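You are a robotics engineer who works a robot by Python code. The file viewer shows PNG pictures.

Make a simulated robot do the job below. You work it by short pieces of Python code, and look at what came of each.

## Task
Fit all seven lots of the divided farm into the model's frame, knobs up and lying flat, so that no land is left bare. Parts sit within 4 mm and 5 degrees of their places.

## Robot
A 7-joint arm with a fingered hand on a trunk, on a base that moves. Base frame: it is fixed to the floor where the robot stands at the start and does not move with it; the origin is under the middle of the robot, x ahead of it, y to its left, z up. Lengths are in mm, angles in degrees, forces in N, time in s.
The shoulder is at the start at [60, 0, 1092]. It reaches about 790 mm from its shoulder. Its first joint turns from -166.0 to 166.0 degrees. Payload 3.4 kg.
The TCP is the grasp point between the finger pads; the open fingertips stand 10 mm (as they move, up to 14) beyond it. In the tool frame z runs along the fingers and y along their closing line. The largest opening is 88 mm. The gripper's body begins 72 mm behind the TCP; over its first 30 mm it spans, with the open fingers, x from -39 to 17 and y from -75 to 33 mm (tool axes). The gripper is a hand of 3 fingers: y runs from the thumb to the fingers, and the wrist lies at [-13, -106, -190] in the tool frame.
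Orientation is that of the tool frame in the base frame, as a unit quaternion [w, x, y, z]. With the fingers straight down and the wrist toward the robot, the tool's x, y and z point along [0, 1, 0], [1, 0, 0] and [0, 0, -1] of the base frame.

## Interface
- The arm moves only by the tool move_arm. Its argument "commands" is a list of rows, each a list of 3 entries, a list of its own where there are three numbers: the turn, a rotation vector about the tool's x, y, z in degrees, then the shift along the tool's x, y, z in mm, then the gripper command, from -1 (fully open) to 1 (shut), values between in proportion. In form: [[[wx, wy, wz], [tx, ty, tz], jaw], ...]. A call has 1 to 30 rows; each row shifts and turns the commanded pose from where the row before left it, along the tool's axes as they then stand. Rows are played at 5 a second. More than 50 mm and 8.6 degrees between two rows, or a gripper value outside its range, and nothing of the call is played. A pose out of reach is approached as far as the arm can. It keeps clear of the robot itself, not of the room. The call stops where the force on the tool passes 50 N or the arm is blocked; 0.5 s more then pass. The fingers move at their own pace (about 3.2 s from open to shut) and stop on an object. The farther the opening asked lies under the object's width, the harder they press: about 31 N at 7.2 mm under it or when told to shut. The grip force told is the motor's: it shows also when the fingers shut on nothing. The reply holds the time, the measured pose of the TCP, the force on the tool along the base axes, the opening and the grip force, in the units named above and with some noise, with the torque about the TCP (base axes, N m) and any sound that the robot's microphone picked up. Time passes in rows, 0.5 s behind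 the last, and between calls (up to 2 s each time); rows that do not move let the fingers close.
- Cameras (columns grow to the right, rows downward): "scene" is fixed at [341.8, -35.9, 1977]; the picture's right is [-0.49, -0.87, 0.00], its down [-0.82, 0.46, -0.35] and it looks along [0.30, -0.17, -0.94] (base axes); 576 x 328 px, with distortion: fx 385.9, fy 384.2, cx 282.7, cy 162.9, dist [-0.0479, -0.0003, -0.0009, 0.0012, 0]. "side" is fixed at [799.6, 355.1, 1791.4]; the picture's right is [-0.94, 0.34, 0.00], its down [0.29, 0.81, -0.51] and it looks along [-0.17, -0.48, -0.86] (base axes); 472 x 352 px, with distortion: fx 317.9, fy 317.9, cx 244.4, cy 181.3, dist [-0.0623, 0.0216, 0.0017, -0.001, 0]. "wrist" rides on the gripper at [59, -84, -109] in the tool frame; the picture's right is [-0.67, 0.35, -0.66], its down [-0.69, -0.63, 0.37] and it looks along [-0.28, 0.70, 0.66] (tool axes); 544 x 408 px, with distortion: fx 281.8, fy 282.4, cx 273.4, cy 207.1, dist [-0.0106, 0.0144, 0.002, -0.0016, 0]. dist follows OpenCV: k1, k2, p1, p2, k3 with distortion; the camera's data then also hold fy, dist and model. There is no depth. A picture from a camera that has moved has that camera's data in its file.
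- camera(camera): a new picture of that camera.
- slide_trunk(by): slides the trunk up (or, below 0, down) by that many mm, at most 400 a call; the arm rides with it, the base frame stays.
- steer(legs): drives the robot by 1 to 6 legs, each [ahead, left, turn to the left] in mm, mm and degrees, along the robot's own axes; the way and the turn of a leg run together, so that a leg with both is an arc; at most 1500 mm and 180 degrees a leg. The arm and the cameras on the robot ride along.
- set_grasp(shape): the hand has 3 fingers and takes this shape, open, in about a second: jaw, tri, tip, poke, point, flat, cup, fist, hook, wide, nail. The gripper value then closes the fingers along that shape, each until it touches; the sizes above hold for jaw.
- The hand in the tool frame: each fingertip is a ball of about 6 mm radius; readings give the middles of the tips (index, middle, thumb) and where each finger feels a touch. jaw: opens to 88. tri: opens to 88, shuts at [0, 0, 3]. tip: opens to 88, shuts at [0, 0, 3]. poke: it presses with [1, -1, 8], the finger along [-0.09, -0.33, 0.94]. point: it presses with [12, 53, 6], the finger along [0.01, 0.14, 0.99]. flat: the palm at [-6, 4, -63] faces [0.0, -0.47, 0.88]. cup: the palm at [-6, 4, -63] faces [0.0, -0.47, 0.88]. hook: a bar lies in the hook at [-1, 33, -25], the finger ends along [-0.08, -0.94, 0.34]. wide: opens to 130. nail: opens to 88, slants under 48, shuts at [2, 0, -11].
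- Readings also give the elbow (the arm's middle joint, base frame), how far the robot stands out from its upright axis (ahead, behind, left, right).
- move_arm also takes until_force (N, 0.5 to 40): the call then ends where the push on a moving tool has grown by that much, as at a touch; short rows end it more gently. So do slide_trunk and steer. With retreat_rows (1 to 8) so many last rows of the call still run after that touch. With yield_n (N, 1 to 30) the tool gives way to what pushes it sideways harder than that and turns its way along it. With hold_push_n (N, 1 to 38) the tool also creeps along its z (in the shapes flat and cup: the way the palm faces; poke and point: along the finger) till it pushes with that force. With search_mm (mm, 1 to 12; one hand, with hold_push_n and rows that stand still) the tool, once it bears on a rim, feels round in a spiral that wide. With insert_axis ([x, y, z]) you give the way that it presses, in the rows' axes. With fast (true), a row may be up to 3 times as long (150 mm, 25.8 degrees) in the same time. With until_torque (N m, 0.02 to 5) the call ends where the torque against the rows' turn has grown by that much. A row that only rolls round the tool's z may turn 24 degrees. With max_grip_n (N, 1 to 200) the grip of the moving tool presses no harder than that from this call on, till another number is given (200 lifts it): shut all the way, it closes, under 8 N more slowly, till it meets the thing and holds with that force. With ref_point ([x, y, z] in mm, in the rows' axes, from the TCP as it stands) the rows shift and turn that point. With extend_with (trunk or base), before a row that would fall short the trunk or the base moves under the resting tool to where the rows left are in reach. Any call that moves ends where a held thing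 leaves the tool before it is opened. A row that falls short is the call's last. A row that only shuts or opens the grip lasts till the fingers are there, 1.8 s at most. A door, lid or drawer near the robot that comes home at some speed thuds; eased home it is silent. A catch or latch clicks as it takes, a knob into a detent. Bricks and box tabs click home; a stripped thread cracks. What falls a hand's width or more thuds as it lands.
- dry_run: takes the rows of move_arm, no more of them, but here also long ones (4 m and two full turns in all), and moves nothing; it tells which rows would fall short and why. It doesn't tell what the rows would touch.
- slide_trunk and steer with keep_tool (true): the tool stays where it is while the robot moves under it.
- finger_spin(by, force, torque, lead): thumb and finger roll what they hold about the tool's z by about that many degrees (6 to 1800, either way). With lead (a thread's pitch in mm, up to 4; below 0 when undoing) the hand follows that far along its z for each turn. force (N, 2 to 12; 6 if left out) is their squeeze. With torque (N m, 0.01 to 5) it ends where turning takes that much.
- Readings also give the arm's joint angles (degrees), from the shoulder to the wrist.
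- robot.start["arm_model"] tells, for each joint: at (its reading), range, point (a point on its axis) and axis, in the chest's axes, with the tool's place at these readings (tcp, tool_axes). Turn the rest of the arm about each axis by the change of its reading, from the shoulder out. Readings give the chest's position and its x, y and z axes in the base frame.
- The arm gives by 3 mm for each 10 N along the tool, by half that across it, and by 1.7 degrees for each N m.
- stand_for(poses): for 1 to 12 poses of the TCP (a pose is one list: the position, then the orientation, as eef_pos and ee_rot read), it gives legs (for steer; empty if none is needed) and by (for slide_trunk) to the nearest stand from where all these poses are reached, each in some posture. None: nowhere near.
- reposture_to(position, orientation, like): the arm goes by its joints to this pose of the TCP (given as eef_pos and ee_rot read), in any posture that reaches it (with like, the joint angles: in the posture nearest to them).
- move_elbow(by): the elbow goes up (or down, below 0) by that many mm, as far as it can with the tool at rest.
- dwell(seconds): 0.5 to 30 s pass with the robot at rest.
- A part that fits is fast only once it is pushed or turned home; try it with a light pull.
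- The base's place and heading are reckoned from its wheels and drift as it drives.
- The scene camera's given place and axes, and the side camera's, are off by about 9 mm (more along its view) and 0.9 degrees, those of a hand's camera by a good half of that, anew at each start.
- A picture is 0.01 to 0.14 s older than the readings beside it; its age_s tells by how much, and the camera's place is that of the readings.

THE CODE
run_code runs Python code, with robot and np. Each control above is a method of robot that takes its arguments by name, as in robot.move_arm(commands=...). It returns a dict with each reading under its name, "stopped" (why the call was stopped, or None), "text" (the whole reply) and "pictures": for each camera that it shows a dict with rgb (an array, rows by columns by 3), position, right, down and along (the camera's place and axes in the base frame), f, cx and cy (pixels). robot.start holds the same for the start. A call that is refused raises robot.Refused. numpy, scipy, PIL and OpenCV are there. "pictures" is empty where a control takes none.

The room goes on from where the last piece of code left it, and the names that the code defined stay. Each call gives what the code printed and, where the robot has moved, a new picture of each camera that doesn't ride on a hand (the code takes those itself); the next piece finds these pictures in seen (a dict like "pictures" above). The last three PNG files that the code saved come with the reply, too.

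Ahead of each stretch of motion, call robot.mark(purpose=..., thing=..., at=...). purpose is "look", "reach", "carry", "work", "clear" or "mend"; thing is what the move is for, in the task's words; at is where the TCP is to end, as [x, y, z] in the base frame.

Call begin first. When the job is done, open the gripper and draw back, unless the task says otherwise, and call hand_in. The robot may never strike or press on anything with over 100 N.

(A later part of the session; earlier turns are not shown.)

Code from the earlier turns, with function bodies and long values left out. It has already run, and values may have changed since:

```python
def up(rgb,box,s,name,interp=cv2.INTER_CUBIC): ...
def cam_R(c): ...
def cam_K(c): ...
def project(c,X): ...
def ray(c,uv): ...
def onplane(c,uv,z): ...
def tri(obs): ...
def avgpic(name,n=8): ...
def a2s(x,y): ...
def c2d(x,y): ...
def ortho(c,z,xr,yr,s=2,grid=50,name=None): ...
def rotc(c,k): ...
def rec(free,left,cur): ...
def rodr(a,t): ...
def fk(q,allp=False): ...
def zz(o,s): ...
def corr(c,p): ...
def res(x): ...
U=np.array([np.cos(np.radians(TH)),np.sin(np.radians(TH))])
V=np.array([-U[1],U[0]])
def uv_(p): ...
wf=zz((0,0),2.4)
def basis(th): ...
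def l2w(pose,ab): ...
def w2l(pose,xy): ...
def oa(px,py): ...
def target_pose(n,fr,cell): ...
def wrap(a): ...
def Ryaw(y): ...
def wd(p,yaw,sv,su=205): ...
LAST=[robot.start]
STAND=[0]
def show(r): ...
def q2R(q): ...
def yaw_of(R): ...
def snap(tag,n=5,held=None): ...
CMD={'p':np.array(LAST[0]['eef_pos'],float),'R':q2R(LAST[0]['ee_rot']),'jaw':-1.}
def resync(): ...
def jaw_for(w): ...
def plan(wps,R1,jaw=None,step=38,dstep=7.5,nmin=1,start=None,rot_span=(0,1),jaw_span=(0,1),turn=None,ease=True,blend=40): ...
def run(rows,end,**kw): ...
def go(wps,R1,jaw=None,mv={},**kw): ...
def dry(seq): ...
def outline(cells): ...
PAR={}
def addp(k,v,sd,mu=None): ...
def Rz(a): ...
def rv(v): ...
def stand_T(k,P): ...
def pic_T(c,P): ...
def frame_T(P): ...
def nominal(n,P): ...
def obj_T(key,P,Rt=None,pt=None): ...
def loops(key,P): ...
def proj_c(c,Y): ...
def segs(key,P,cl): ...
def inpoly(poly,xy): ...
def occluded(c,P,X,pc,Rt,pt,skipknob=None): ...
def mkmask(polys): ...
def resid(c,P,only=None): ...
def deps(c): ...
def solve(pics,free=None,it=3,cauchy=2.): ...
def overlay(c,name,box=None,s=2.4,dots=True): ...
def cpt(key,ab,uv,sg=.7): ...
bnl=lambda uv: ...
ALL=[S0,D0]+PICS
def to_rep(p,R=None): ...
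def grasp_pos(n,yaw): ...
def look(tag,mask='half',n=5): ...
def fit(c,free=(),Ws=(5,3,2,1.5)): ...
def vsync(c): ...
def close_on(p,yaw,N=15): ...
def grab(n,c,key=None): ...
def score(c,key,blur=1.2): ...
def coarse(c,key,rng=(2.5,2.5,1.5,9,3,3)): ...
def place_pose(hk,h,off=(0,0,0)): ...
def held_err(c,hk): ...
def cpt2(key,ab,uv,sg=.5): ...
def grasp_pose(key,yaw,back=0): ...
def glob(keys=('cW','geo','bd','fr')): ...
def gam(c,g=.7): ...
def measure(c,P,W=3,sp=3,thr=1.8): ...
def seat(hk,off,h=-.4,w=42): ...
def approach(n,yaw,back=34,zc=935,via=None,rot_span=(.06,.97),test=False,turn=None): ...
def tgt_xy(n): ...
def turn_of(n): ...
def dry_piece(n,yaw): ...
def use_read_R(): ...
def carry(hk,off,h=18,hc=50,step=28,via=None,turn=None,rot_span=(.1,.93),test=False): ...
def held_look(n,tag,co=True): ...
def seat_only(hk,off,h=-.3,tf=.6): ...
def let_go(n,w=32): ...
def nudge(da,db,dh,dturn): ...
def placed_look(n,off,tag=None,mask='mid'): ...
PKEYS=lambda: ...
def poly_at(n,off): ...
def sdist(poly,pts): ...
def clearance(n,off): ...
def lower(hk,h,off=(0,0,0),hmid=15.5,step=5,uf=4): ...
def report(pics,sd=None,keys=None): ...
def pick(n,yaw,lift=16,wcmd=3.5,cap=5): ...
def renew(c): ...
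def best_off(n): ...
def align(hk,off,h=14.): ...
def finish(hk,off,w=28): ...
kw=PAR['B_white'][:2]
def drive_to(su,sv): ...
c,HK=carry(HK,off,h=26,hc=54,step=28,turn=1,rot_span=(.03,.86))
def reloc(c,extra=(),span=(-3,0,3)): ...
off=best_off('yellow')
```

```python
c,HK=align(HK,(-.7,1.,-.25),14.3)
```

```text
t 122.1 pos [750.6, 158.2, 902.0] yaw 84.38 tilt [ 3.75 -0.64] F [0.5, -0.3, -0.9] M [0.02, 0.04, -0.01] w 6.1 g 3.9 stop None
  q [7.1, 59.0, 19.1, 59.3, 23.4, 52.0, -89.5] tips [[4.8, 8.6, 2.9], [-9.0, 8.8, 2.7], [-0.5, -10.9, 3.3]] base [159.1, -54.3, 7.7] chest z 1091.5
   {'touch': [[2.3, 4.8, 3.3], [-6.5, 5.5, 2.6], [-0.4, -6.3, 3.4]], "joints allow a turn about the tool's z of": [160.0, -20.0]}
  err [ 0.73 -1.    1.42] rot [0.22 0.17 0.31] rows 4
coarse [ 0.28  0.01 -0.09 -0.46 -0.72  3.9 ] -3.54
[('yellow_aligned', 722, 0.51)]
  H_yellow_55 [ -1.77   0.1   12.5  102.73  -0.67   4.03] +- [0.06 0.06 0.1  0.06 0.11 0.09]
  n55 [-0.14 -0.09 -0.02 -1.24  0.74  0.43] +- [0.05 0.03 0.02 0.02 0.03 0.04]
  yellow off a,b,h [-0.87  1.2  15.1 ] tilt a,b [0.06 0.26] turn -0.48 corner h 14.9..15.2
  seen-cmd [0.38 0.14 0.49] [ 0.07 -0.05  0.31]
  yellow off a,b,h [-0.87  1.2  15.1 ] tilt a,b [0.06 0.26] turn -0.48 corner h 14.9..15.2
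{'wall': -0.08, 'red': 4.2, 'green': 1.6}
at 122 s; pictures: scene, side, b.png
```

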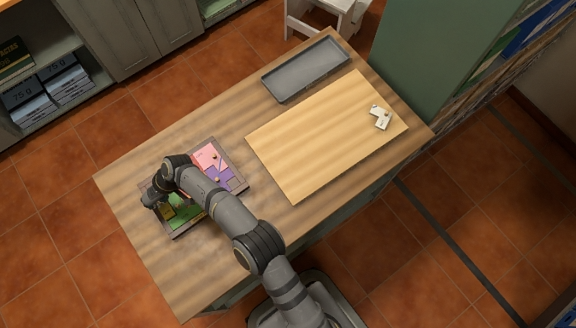

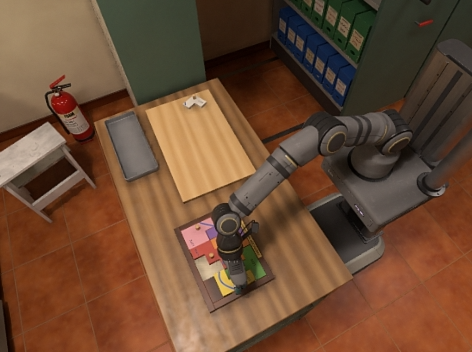

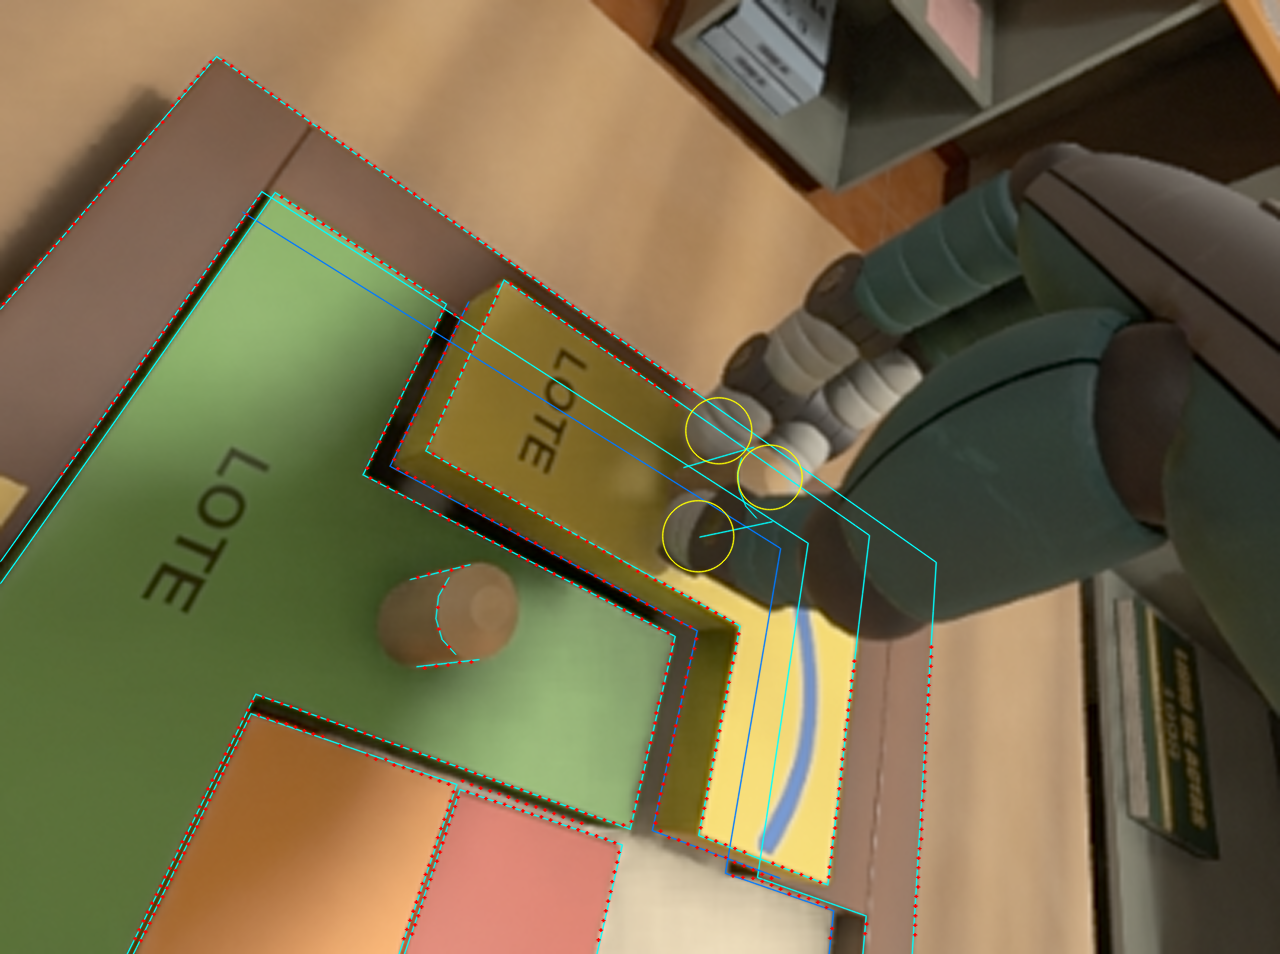

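```python
def path_in(hk,steps,uf=3):
    st=CMD;rows=[]
    for h,o in steps:
        p,R=place_pose(hk,h,o);rr,st=plan([p],R,step=4,start=st,ease=False);rows+=rr
    return run(rows,st,until_force=uf)
r=path_in(HK,[(11.5,(-.5,.8,-.25)),(10.2,(.5,-.2,-.25)),(9.2,(.55,-.25,-.25)),(4,(.55,-.25,-.25))])
c,HK=held_look('yellow','yellow_low');overlay(gam(c),'a.png',(50,110,450,408),3.2)
```

```text
t 123.5 pos [749.6, 155.0, 890.3] yaw 84.49 tilt [ 3.76 -0.52] F [-0.8, -0.2, -0.2] M [-0.01, 0.03, 0.03] w 5.7 g 3.5 stop None
  q [7.4, 60.0, 19.3, 59.8, 23.4, 51.0, -90.6] tips [[4.8, 8.6, 2.9], [-9.0, 8.8, 2.7], [0.1, -10.3, 3.4]] base [159.1, -54.4, 7.7] chest z 1091.5
   {'touch': [[2.5, 5.0, 3.8], [-7.3, 5.9, 2.7], [-1.7, -6.6, 2.5]], "joints allow a turn about the tool's z of": [160.0, -20.0]}
  err [ 0.59 -2.84  0.32] rot [ 0.52  0.18 -0.12] rows 5
coarse [ 0.    0.49  0.36 -0.94 -1.89  3.63] -3.89
[('yellow_low', 671, 0.45)]
  H_yellow_56 [ -1.66   0.5   12.74 101.93  -1.48   3.97] +- [0.06 0.07 0.1  0.06 0.12 0.09]
  n56 [ 0.   -0.01  0.16 -1.36  1.06 -0.23] +- [0.04 0.03 0.02 0.02 0.02 0.04]
  yellow off a,b,h [0.25 0.22 3.43] tilt a,b [0.31 1.12] turn -1.10 corner h 2.5..4.0
  seen-cmd [ 0.44 -0.34 -0.33] [ 0.34 -0.04 -0.08]
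at 124 s; pictures: scene, side, a.png
```

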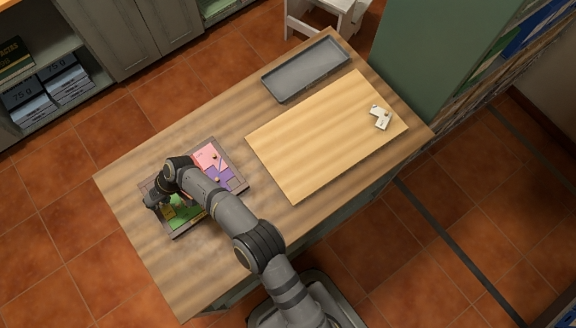

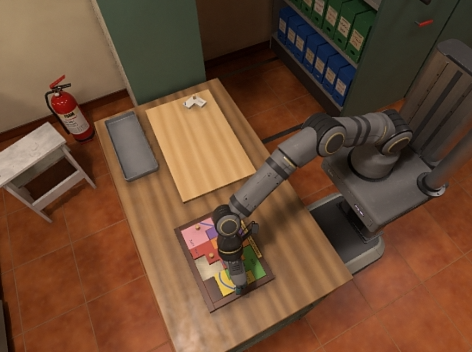

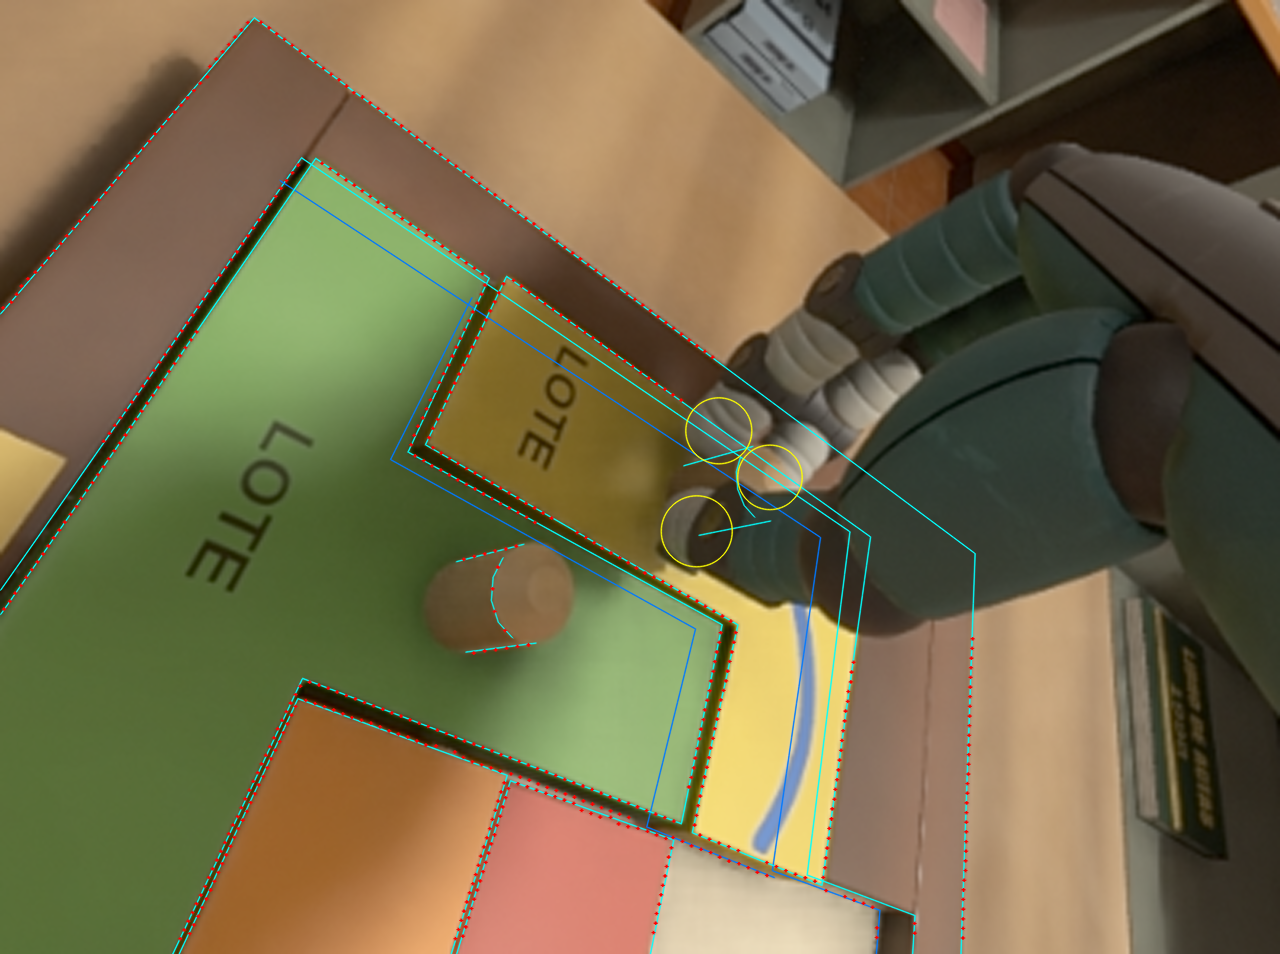

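```python
c,HK=finish(HK,(-1.4,0,.2))
```

```text
t 124.4 pos [750.4, 157.4, 886.4] yaw 85.53 tilt [ 2.47 -1.24] F [0.0, -0.7, 1.6] M [0.01, 0.01, 0.03] w 5.7 g 3.1 stop None
  q [6.1, 62.3, 18.5, 55.7, 22.4, 54.2, -89.4] tips [[4.8, 8.6, 2.9], [-9.0, 8.8, 2.7], [0.1, -10.3, 3.4]] base [159.1, -54.4, 7.7] chest z 1091.6
   {'touch': [[2.5, 5.5, 4.2], [-6.6, 5.7, 2.3], [-1.3, -6.6, 3.4]], "joints allow a turn about the tool's z of": [160.0, -10.0]}
  err [ 1.06 -2.02  0.52] rot [ 0.    0.22 -0.35] rows 2
coarse [-0.56  0.04  0.01 -0.21 -0.56  2.63] -4.09
[('yellow_seat', 638, 0.46)]
  H_yellow_57 [ -2.1    0.53  12.6  101.76  -1.04   2.66] +- [0.06 0.06 0.1  0.06 0.12 0.09]
  n57 [-0.08 -0.1   0.11 -2.34 -0.19  0.64] +- [0.05 0.03 0.02 0.02 0.02 0.04]
  yellow off a,b,h [-0.89  0.64  0.25] tilt a,b [ 0.02 -0.13] turn -0.14 corner h 0.2..0.4
  seen-cmd [ 0.28 -0.36  0.5 ] [-0.13  0.08 -0.18]
  yellow off a,b,h [-0.89  0.64  0.25] tilt a,b [ 0.02 -0.13] turn -0.14 corner h 0.2..0.4
t 125.7 pos [749.7, 156.5, 886.7] yaw 85.64 tilt [ 2.36 -1.24] F [0.7, 0.0, -0.3] M [-0.03, -0.02, 0.0] w 25.3 g 0.1 stop None
  q [6.2, 62.4, 18.5, 55.7, 22.4, 54.2, -89.4] tips [[4.7, 20.3, 2.8], [-9.0, 19.5, 2.9], [-0.1, -21.3, 2.7]] base [159.1, -54.3, 7.7] chest z 1091.5
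   {'mean force': [0.26, -0.21, 0.51], "joints allow a turn about the tool's z of": [160.0, -10.0]}
  err [ 0.09 -2.55  0.32] rot [ 0.14  0.26 -0.06] rows 1
[('yellow_set', 583, 0.52)]
  P_yellow_58 [-1.04  0.77 -0.13] +- [0.03 0.04 0.04]
  n58 [-0.08 -0.01  0.01 -0.27 -0.01 -0.1 ] +- [0.05 0.03 0.02 0.02 0.02 0.04]
  seen-cmd [-0.1   0.17 -0.68] [0.02 0.14 0.04]
[('yellow_set', 577, 0.33)]
  P_red_58r [ 1.14 -1.    0.14] +- [0.1  0.11 0.13]
  P_pink_58r [0.5  0.5  0.31] +- [0.25 0.25 0.25]
  P_yellow_58r [-0.89  0.76 -0.13] +- [0.06 0.04 0.05]
  P_purple_58r [ 0.51 -0.69 -0.04] +- [0.25 0.25 0.25]
  P_orange_58r [ 0.57 -0.7  -0.05] +- [0.07 0.09 0.1 ]
  P_green_58r [-0.29 -0.07 -0.31] +- [0.06 0.04 0.04]
  n58 [-0.05 -0.02 -0.   -0.24 -0.16 -0.12] +- [0.06 0.03 0.04 0.02 0.07 0.04]
[('yellow_set', 577, 0.34)]
  geo [34.    0.57 11.55  6.44 18.15] +- [0.02 0.   0.02 0.01 0.03]
  fr [765.61  58.65   7.57 862.09   8.74   0.68  17.6 ] +- [0.21 0.19 0.03 0.37 0.02 0.02 0.02]
  P_red_58r [ 1.14 -1.01  0.14] +- [0.1  0.11 0.13]
  P_pink_58r [0.5  0.5  0.31] +- [0.25 0.25 0.25]
  P_yellow_58r [-0.87  0.76 -0.14] +- [0.07 0.05 0.05]
  P_purple_58r [ 0.51 -0.69 -0.04] +- [0.25 0.25 0.25]
  P_orange_58r [ 0.56 -0.7  -0.05] +- [0.07 0.09 0.1 ]
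  P_green_58r [-0.28 -0.06 -0.31] +- [0.07 0.04 0.04]
  seen-cmd [ 0.15 -0.07 -0.02] [ 0.03 -0.01 -0.01]
at 126 s; pictures: scene, side, a.png
```

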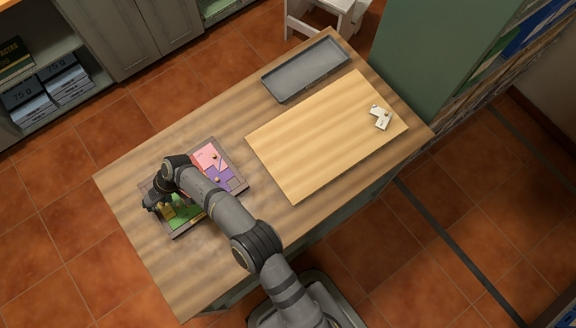

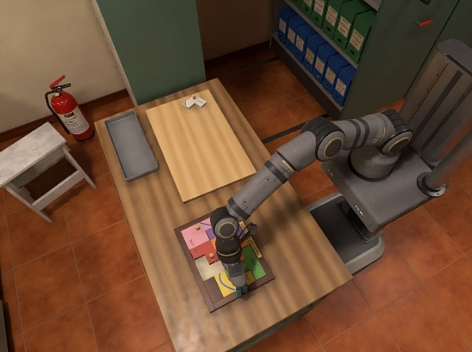

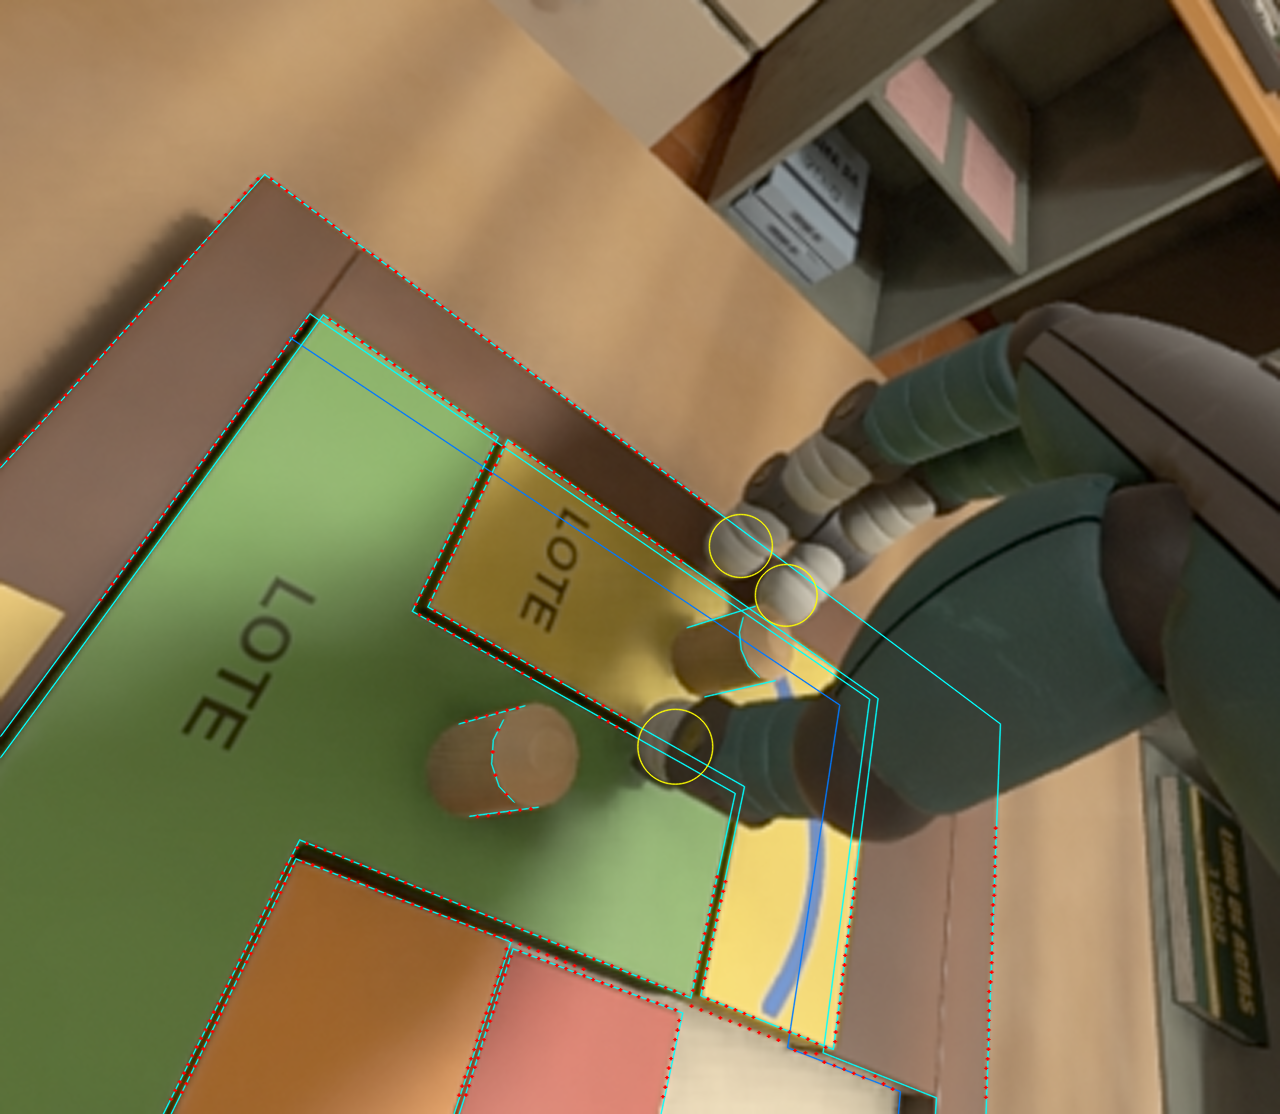

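```python
for y0 in(-112,-118,-124):
    print(y0,[(sv,round(wd(kw,y0,sv,214)),round(wd(tgt_xy('white'),y0+turn_of('white')+1,sv,214))) for sv in(-205,-222,-240)])
y0=-118;use_read_R()
pe=np.r_[CMD['p'][:2]-90*V-25*U,942]
sh=uv_(LAST[0]['chest position'])+[61,0];shift=(214-sh[0])*U+(-220-sh[1])*V;t=tgt_xy('white')-shift;k=kw-shift
dry([(np.r_[CMD['p'][:2],936],85),(pe,45),(np.r_[k,930],y0),(np.r_[k,888],y0),(np.r_[k,940],y0),(np.r_[t,940],y0+156),(np.r_[t,885],y0+156)])
robot.mark(purpose='clear',thing='yellow lot',at=pe.tolist())
r=go([np.r_[CMD['p'][:2],940],pe],Ryaw(50),rot_span=(.25,1),blend=18,step=32)
robot.mark(purpose='reach',thing='white lot',at=grasp_pose('B_white',y0)[0].tolist())
r=drive_to(214,-220)
c=look('stand3','mid');reloc(c);overlay(c,'a.png')
```

```text
-112 [(-205, 555, 555), (-222, 544, 559), (-240, 533, 563)]
-118 [(-205, 566, 550), (-222, 555, 554), (-240, 544, 559)]
-124 [(-205, 577, 546), (-222, 566, 550), (-240, 555, 556)]
20 every row is in reach
fingertips at the last pose, as now bent (base frame): [[819.0, 257.0, 882.0], [828.0, 246.0, 882.0], [790.0, 228.0, 882.0]]
t 127.7 pos [737.3, 64.6, 942.7] yaw 50.01 tilt [0. 0.] F [0.0, 0.4, 0.2] M [-0.01, 0.01, 0.03] w 25.4 g 0.1 stop None
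  q [14.4, 37.8, 12.5, 87.1, 35.0, 35.0, -73.8] tips [[4.7, 20.3, 2.8], [-9.0, 19.5, 2.9], [-0.1, -21.3, 2.7]] base [159.1, -54.3, 7.7] chest z 1092.2
   {"joints allow a turn about the tool's z of": [150.0, -60.0]}
  err [ 0.12 -1.99  0.7 ] rot [-0.   -0.    0.01] rows 7
leg [2.3474838813910544, -145.647180089566, 0.0]
t 129.3 pos [757.9, -77.6, 942.7] yaw 50.23 tilt [0. 0.] F [0.1, -0.1, 0.2] M [-0.02, -0.01, 0.02] w 25.4 g 0.0 stop None
  q [14.4, 37.8, 12.5, 87.0, 34.9, 35.1, -73.8] tips [[4.7, 20.3, 2.8], [-9.0, 19.5, 2.9], [-0.1, -21.3, 2.7]] base [180.9, -200.4, 7.9] chest z 1091.7
shoulder [ 212.14 -220.91] stands out [638.0, 259.0, 278.0, 280.0]
[('stand3', 836, 0.59)]
  n59 [ 0.01 -0.02  0.   -0.03 -0.05 -0.12] +- [0.02 0.02 0.1  0.49 0.49 0.07]
  st3 [-1.21 -0.27 -0.  ] +- [0.51 0.5  0.1 ]
  seen-cmd [2.13 1.84 0.25] [-0.12 -0.09 -0.07]
at 129 s; pictures: scene, side, a.png
```

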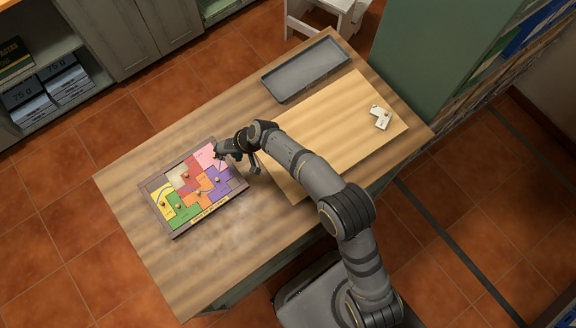

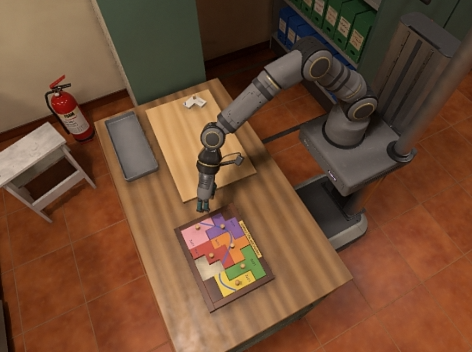

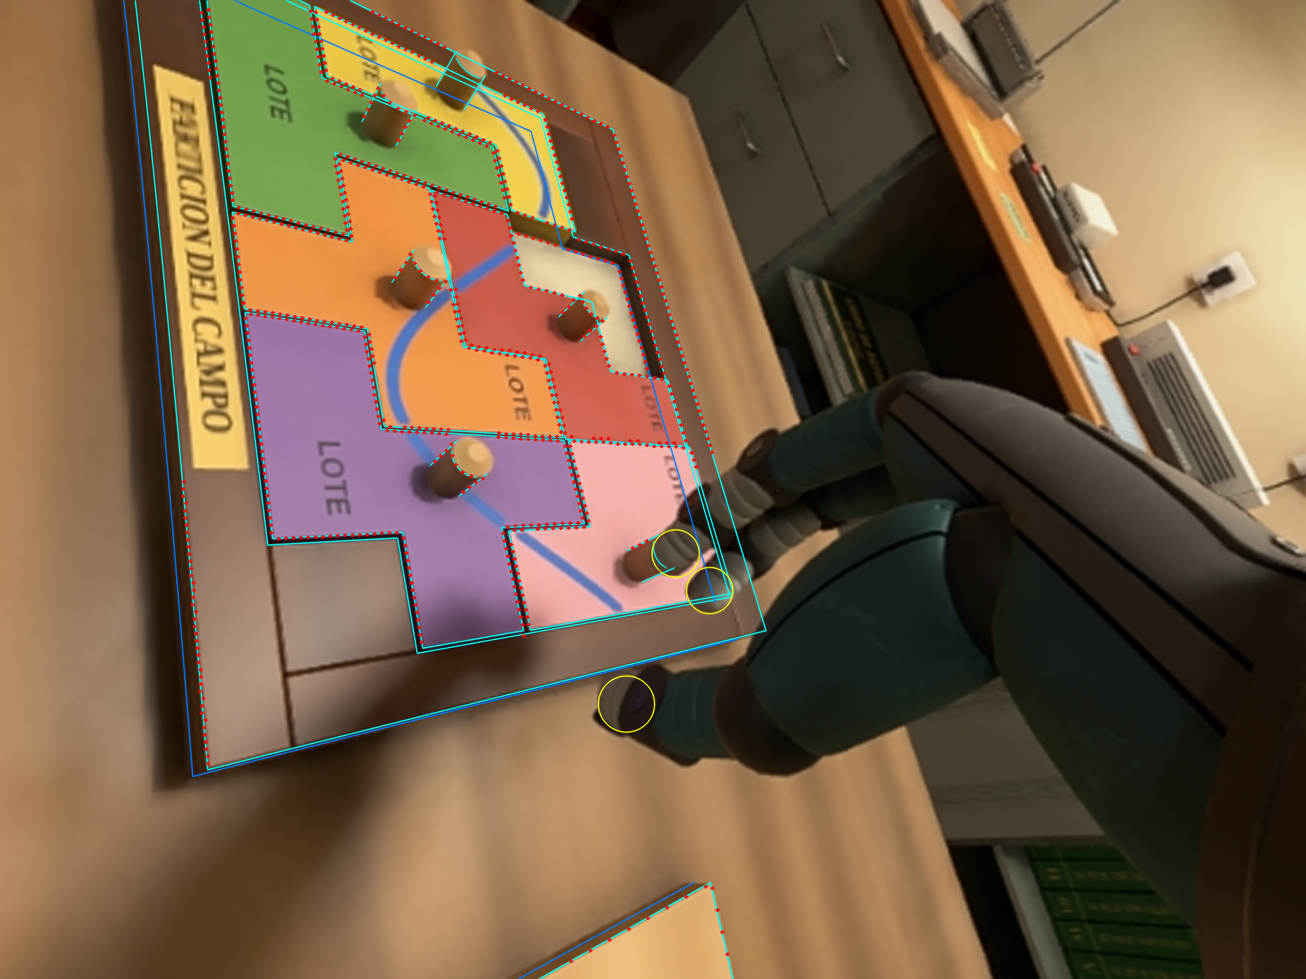

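```python
ALL.append(c);use_read_R()
p,R=grasp_pose('B_white',y0,38)
rows,end=plan([np.r_[p[:2]+25*V,941],p],R,jaw=jaw_for(42),rot_span=(0,.95),blend=20,step=40,turn=-1)
tx=robot.dry_run(commands=rows)['text'];print(len(rows),tx)
if tx.startswith('every row'):
    robot.mark(purpose='reach',thing='white lot',at=grasp_pose('B_white',y0)[0].tolist())
    r=run(rows,end)
    c=look('white_pre');fit(c);ALL.append(c);glob(['cW','geo','st3','B_white']+PKEYS());vsync(c);overlay(c,'a.png')
```

```text
25 every row is in reach
fingertips at the last pose, as now bent (base frame): [[676.0, -599.0, 923.0], [663.0, -593.0, 923.0], [691.0, -561.0, 923.0]]
t 134.9 pos [680.5, -580.3, 926.2] yaw -118.13 tilt [0.03 0.11] F [0.5, 0.0, -0.6] M [-0.02, 0.01, -0.03] w 41.0 g 0.0 stop None
  q [18.6, 80.5, -72.0, 39.7, 34.2, 74.9, 76.0] tips [[5.0, 27.4, 3.3], [-9.9, 27.3, 4.2], [0.0, -27.2, 3.6]] base [180.9, -200.2, 7.9] chest z 1091.9
   {"joints allow a turn about the tool's z of": [0.0, -140.0]}
  err [-0.99 -2.67 -0.38] rot [ 0.11 -0.03 -0.13] rows 25
[('white_pre', 155, 0.36)]
  n60 [-0.06  0.05 -0.02  0.91  0.11 -0.05] +- [0.07 0.06 0.04 0.07 0.07 0.11]
[('white_pre', 154, 0.31)]
  cW [-0.75 -0.3   0.26 -4.21 -3.21 -9.38] +- [0.03 0.02 0.03 0.24 0.2  0.3 ]
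  geo [34.    0.58 11.55  6.43 18.14] +- [0.02 0.   0.02 0.01 0.03]
  st3 [-0.95 -0.36  0.02] +- [0.41 0.39 0.06]
  B_white [ 678.47 -577.82   32.63] +- [0.23 0.22 0.08]
  P_red_58r [ 0.93 -0.83  0.39] +- [0.07 0.06 0.06]
  P_pink_58r [0.69 0.48 0.07] +- [0.08 0.08 0.1 ]
  P_yellow_58r [-0.91  0.8  -0.15] +- [0.06 0.04 0.04]
  P_purple_58r [ 0.72 -0.78  0.06] +- [0.07 0.05 0.04]
  P_orange_58r [ 0.54 -0.77 -0.14] +- [0.06 0.04 0.04]
  P_green_58r [-0.31 -0.07 -0.33] +- [0.06 0.04 0.03]
  seen-cmd [-1.01  0.88 -1.28] [-0.02  0.16 -0.15]
at 135 s; pictures: scene, side, a.png
```

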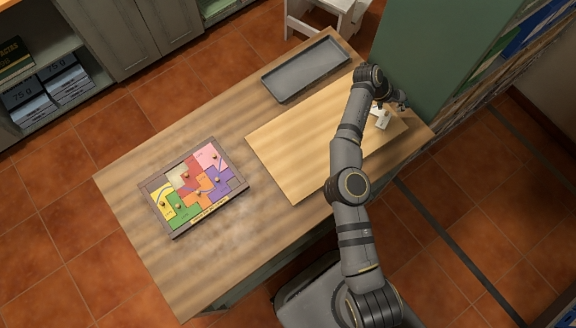

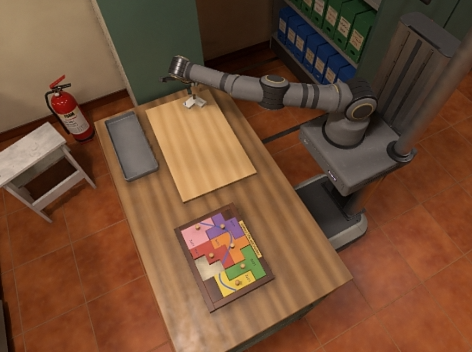

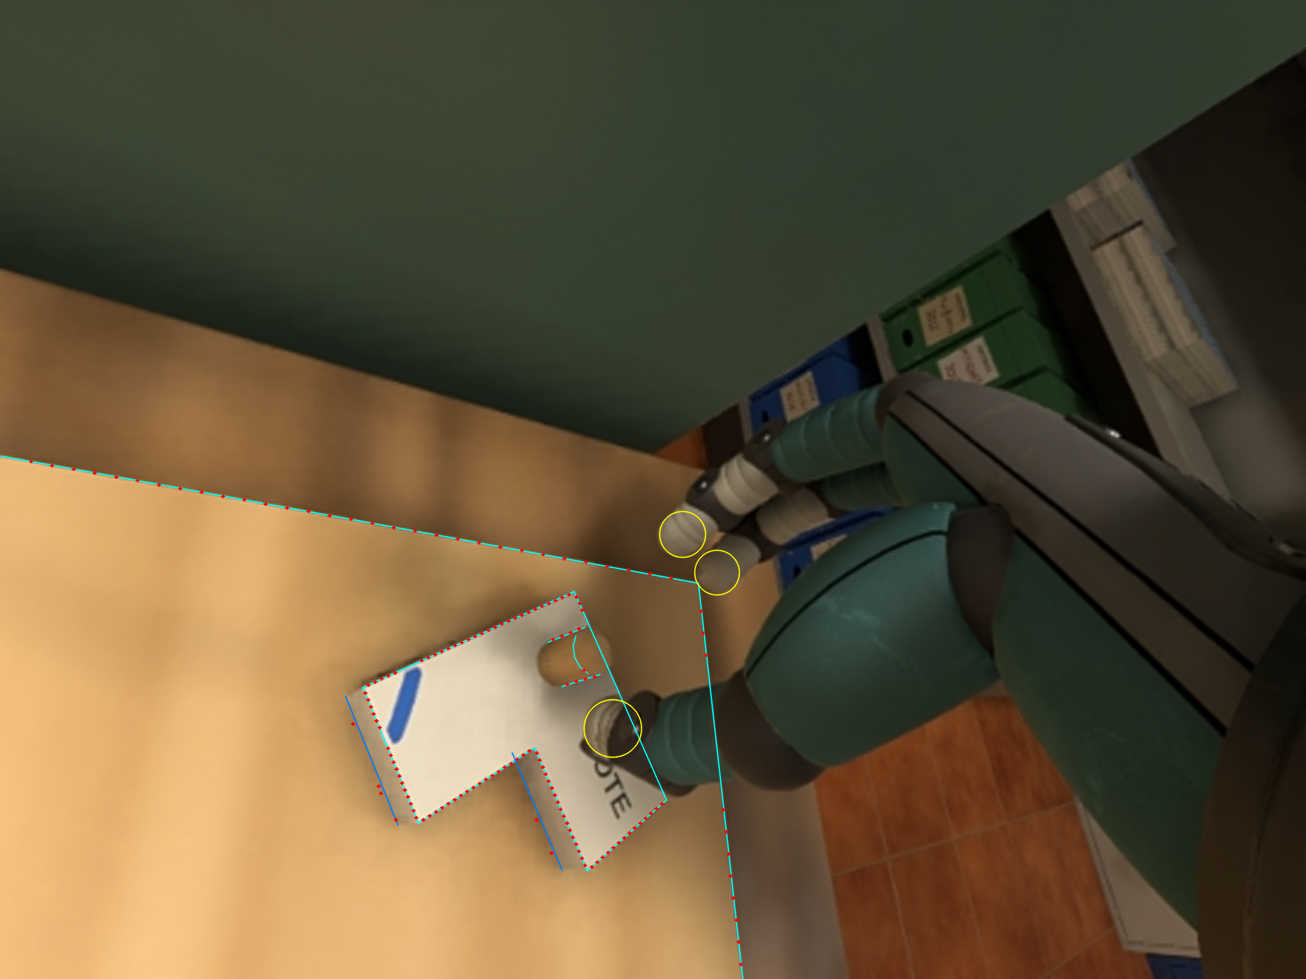

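```python
KT=np.array([-1.4,.6,12.7])
c,HK=pick('white',y0)
off=best_off('white')
```

```text
t 137.6 pos [682.3, -579.7, 890.0] yaw -118.13 tilt [0.14 0.08] F [0.3, -0.2, -1.0] M [-0.02, 0.0, 0.0] w 7.6 g 4.1 stop None
  q [19.1, 84.0, -70.5, 39.1, 34.5, 72.1, 78.2] tips [[5.3, 8.2, 3.2], [-8.9, 8.6, 3.0], [0.1, -10.3, 1.9]] base [180.9, -200.2, 7.9] chest z 1091.9
   {'mean force': [0.06, -0.01, 0.07], 'touch': [[2.3, 5.0, 2.5], [-7.1, 5.7, 3.1], [-1.2, -6.5, 2.2]], "joints allow a turn about the tool's z of": [0.0, -140.0]}
  err [ 1.55 -2.12  1.37] rot [ 0.08 -0.14 -0.1 ] rows 7
[('white_shut', 40, 0.2)]
  n61 [ 0.04  0.04  0.   -0.49  0.83  0.07] +- [0.1  0.09 0.07 0.39 0.23 0.31]
  expected [ -2.14   0.99  13.96 150.64   0.     0.  ]
coarse [ 0.97 -0.84  0.07  0.3   0.88  0.23] -3.06
[('white_shut', 191, 0.38)]
  H_white_61 [ -2.71   0.52  13.58 150.84  -0.92   0.17] +- [0.1  0.07 0.18 0.06 0.22 0.12]
  n61 [ 0.04  0.04  0.   -0.49  0.83  0.07] +- [0.1  0.09 0.07 0.39 0.23 0.31]
  seen-cmd [ 0.83 -0.01  1.26] [ 0.04 -0.01 -0.  ]
t 139.0 pos [680.8, -580.8, 906.5] yaw -118.13 tilt [0.14 0.08] F [-0.5, -0.4, 0.0] M [0.01, -0.03, 0.02] w 8.7 g 3.0 stop None
  q [18.8, 82.1, -70.7, 39.7, 33.9, 73.0, 77.2] tips [[5.3, 8.2, 3.2], [-8.9, 8.6, 3.0], [-0.6, -11.2, 1.6]] base [180.9, -200.2, 7.9] chest z 1091.9
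   {'touch': [[1.0, 4.7, 3.1], [-7.2, 4.6, 3.0], [-3.0, -5.9, 2.3]], "joints allow a turn about the tool's z of": [0.0, -140.0]}
  err [-0.79 -3.21  0.61] rot [ 0.04 -0.13 -0.1 ] rows 4
coarse [ 0.84 -0.75  0.27 -1.18  0.53  1.81] -2.93
[('white_lift', 192, 0.41)]
  H_white_62 [ -2.54   0.31  13.69 149.85  -1.52   2.49] +- [0.09 0.07 0.18 0.06 0.21 0.12]
  n62 [ 0.03  0.03  0.03 -0.22  0.67 -0.16] +- [0.09 0.09 0.07 0.38 0.23 0.33]
  white off a,b,h [ 653.06 -238.56   18.72] tilt a,b [4.06 0.75] turn -155.68 corner h 16.1..19.6
  seen-cmd [-0.67  0.12  0.17] [-0.1  0.  -0. ]
white best [ 0.41 -0.38  0.08] {'wall': 1.56, 'red': 1.35, 'yellow': 2.37, 'green': 1.89}
at 139 s; pictures: scene, side, a.png
```

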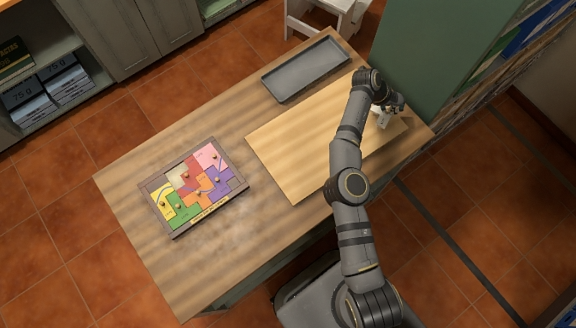

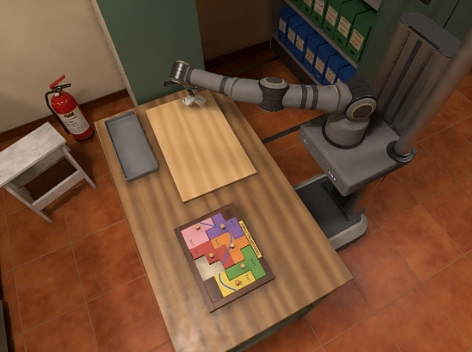

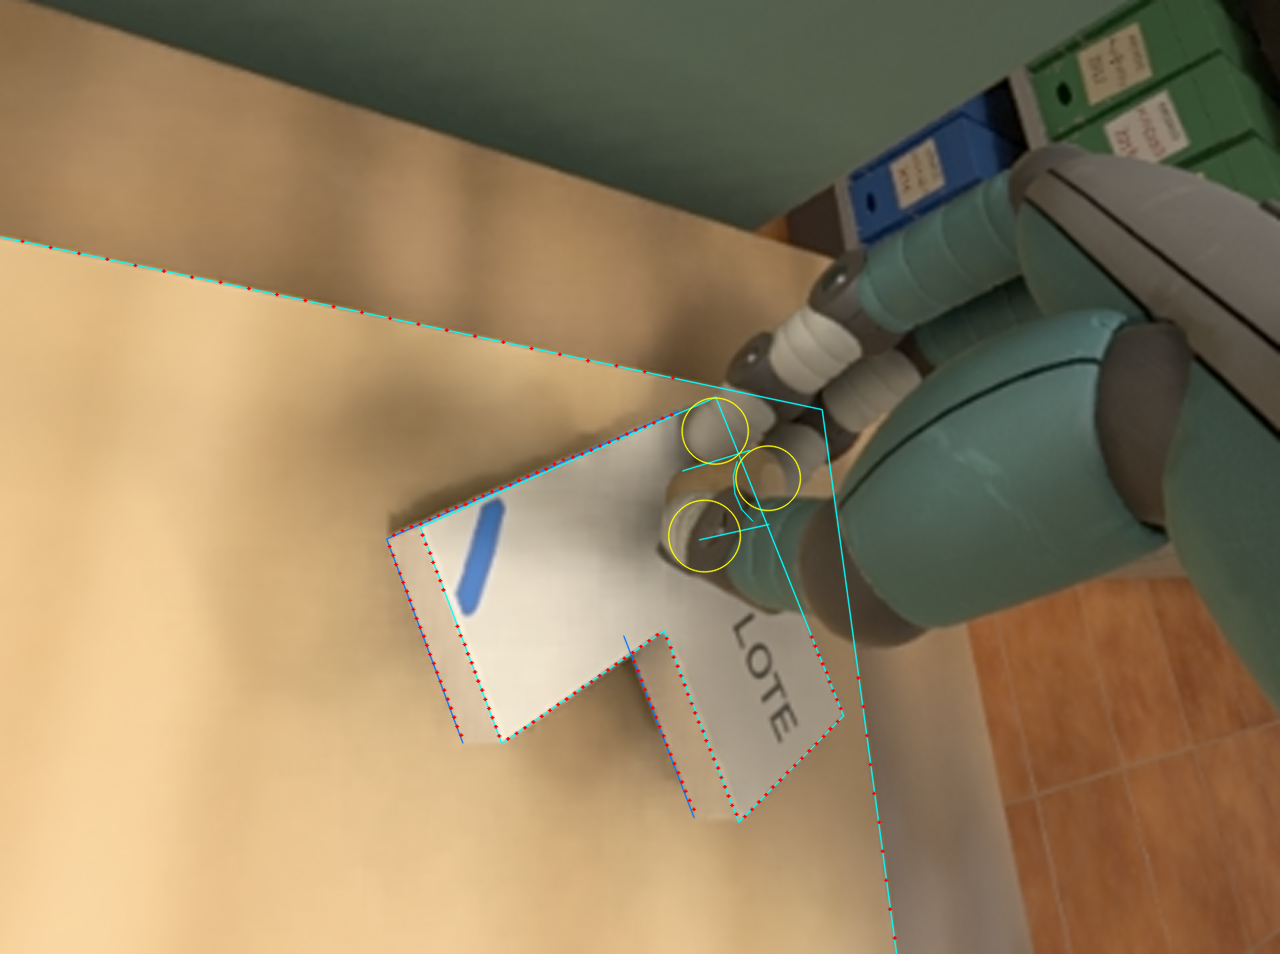

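```python
c,HK=carry(HK,off,h=35,hc=54,step=30,turn=1,rot_span=(.05,.92))
```

```text
26 every row is in reach
fingertips at the last pose, as now bent (base frame): [[828.0, 110.0, 916.0], [838.0, 100.0, 917.0], [816.0, 95.0, 918.0]]
t 145.5 pos [824.9, 100.7, 920.2] yaw 37.90 tilt [ 0.08 -2.97] F [-0.2, -0.3, -0.7] M [0.02, -0.02, -0.02] w 7.8 g 4.6 stop None
  q [-22.1, 64.8, -15.7, 43.6, 29.3, 39.5, -28.4] tips [[5.3, 8.2, 3.2], [-8.9, 8.6, 3.0], [-0.5, -10.1, 1.4]] base [180.9, -200.2, 7.9] chest z 1091.7
   {'touch': [[2.0, 6.1, 2.9], [-6.1, 6.3, 3.3], [-1.4, -5.8, 2.1]], "joints allow a turn about the tool's z of": [50.0, -10.0]}
  err [-2.47 -2.99 -2.03] rot [-0.07  0.25  0.11] rows 26
coarse [ 0.88 -0.26 -0.26  0.77  0.74  1.15] -3.31
[('white_hover', 777, 0.81)]
  H_white_63 [ -1.76  -0.1   12.7  150.6   -0.34   1.8 ] +- [0.09 0.07 0.18 0.06 0.21 0.12]
  n63 [ 0.06  0.26  0.06  0.63  1.47 -1.49] +- [0.03 0.04 0.02 0.03 0.03 0.04]
  white off a,b,h [ 0.98 -1.98 33.89] tilt a,b [-1.16 -1.28] turn 1.10 corner h 33.2..35.3
  seen-cmd [-0.41 -0.87 -2.08] [-0.16  0.46  0.27]
at 145 s; pictures: scene, side, a.png
```

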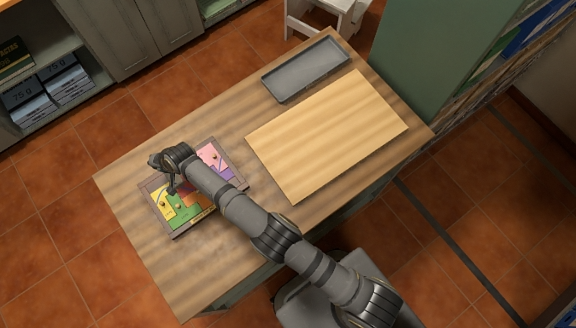

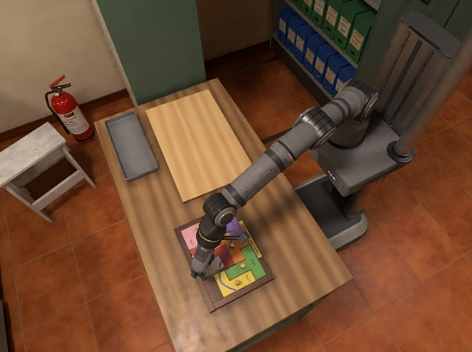

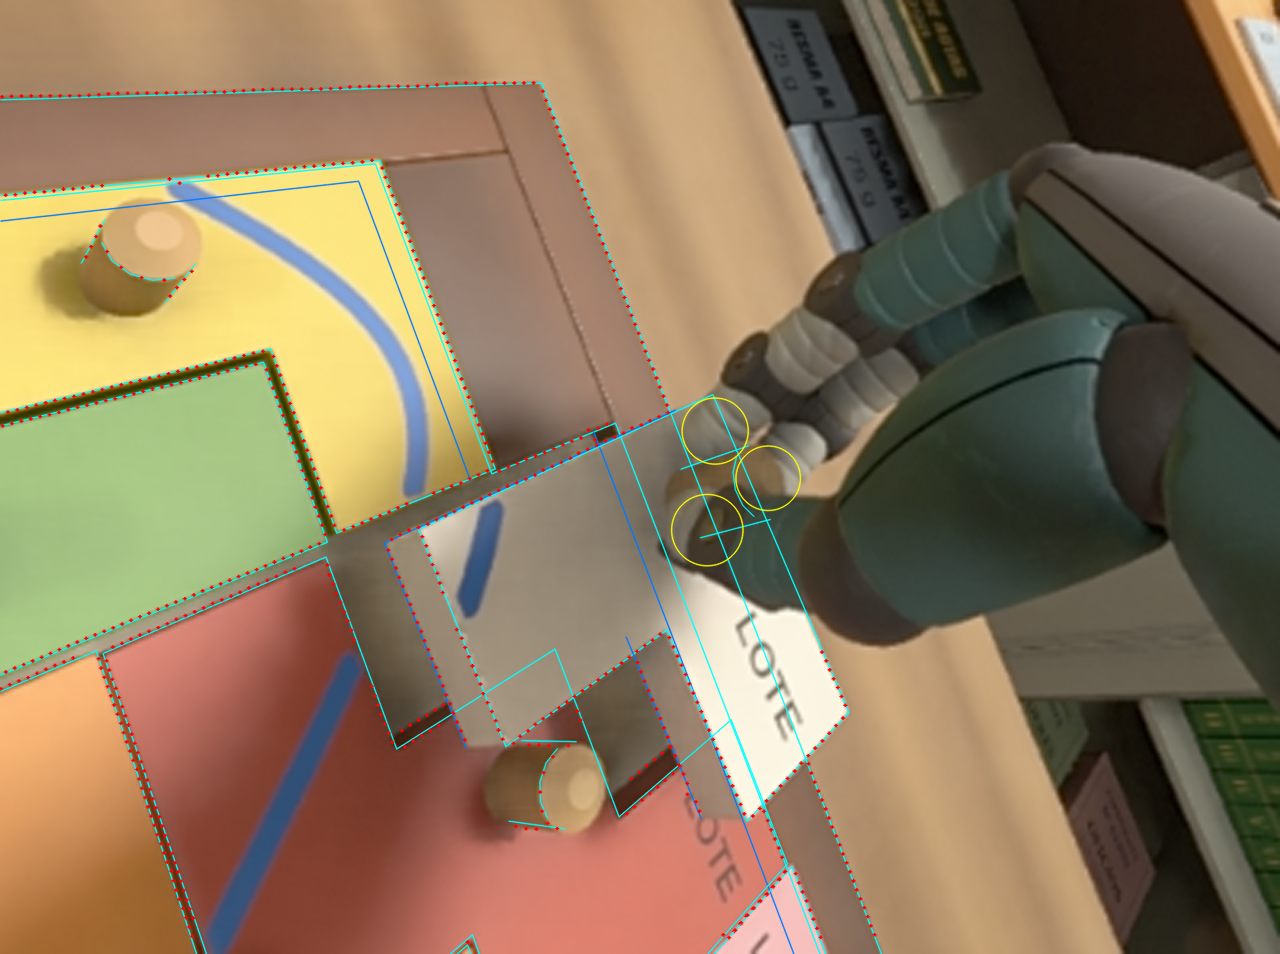

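```python
ALL.append(c);glob(['geo','fr','st3',HK]+PKEYS());held_err(c,HK);vsync(c);off=best_off('white')
p,R=place_pose(HK,15,off);rows,e=plan([p],R,step=7,dstep=2.5,rot_span=(0,.6));run(rows,e)
c,HK=held_look('white','white_aligned');d,w=held_err(c,HK);print(clearance('white',(d[0],d[1],w[2])));overlay(gam(c),'b.png',(110,170,380,408),4.6)
```

```text
[('white_hover', 778, 0.64)]
  geo [34.    0.58 11.54  6.44 18.14] +- [0.02 0.   0.02 0.01 0.03]
  fr [765.59  58.65   7.57 862.18   8.73   0.64  17.56] +- [0.2  0.19 0.03 0.37 0.02 0.02 0.02]
  st3 [-0.71  0.06  0.01] +- [0.31 0.32 0.05]
  H_white_63 [ -1.75  -0.07  12.69 150.61  -0.34   1.83] +- [0.17 0.16 0.4  0.07 0.22 0.12]
  P_red_58r [ 1.41 -1.17 -0.1 ] +- [0.05 0.04 0.04]
  P_pink_58r [0.76 0.51 0.07] +- [0.06 0.08 0.08]
  P_yellow_58r [-0.73  0.81 -0.11] +- [0.04 0.04 0.03]
  P_purple_58r [ 0.81 -0.75  0.04] +- [0.06 0.05 0.04]
  P_orange_58r [ 0.64 -0.74 -0.11] +- [0.05 0.04 0.04]
  P_green_58r [-0.22 -0.02 -0.33] +- [0.04 0.03 0.03]
  white off a,b,h [ 1.17 -2.04 33.92] tilt a,b [-1.13 -1.25] turn 1.05 corner h 33.2..35.3
  seen-cmd [-0.33 -0.65  0.07] [ 0.01 -0.05 -0.04]
white best [ 0.63 -0.51 -0.06] {'wall': 1.72, 'red': 1.75, 'yellow': 2.41, 'green': 1.85}
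t 146.8 pos [826.6, 102.4, 901.0] yaw 36.77 tilt [ 1.23 -1.64] F [0.4, -0.7, 0.1] M [0.03, 0.01, 0.0] w 7.9 g 4.8 stop None
  q [-22.0, 65.1, -14.3, 47.0, 30.3, 34.2, -29.4] tips [[5.3, 8.2, 3.2], [-8.9, 8.6, 3.0], [-0.5, -10.1, 1.4]] base [180.9, -200.2, 7.9] chest z 1091.7
   {'touch': [[2.2, 4.6, 3.4], [-6.2, 6.3, 2.5], [-1.2, -6.0, 2.2]], "joints allow a turn about the tool's z of": [50.0, -20.0]}
  err [-1.1   0.06 -0.34] rot [ 0.03 -0.4  -0.11] rows 4
coarse [ 0.2  -0.15  0.03 -0.14  0.23  1.88] -3.87
[('white_aligned', 784, 0.64)]
  H_white_64 [ -1.72  -0.09  12.67 150.53  -0.01   1.76] +- [0.09 0.07 0.18 0.06 0.21 0.12]
  n64 [-0.07  0.22  0.03  0.28  0.11 -1.26] +- [0.03 0.03 0.01 0.02 0.02 0.03]
  white off a,b,h [ 0.   -0.23 14.86] tilt a,b [-0.07 -0.45] turn -0.20 corner h 14.7..15.3
  seen-cmd [ 0.19  0.79 -0.17] [-0.21 -0.2  -0.06]
  white off a,b,h [ 0.   -0.23 14.86] tilt a,b [-0.07 -0.45] turn -0.20 corner h 14.7..15.3
{'wall': 1.17, 'red': 1.95, 'yellow': 1.69, 'green': 1.44}
at 147 s; pictures: scene, side, b.png
```

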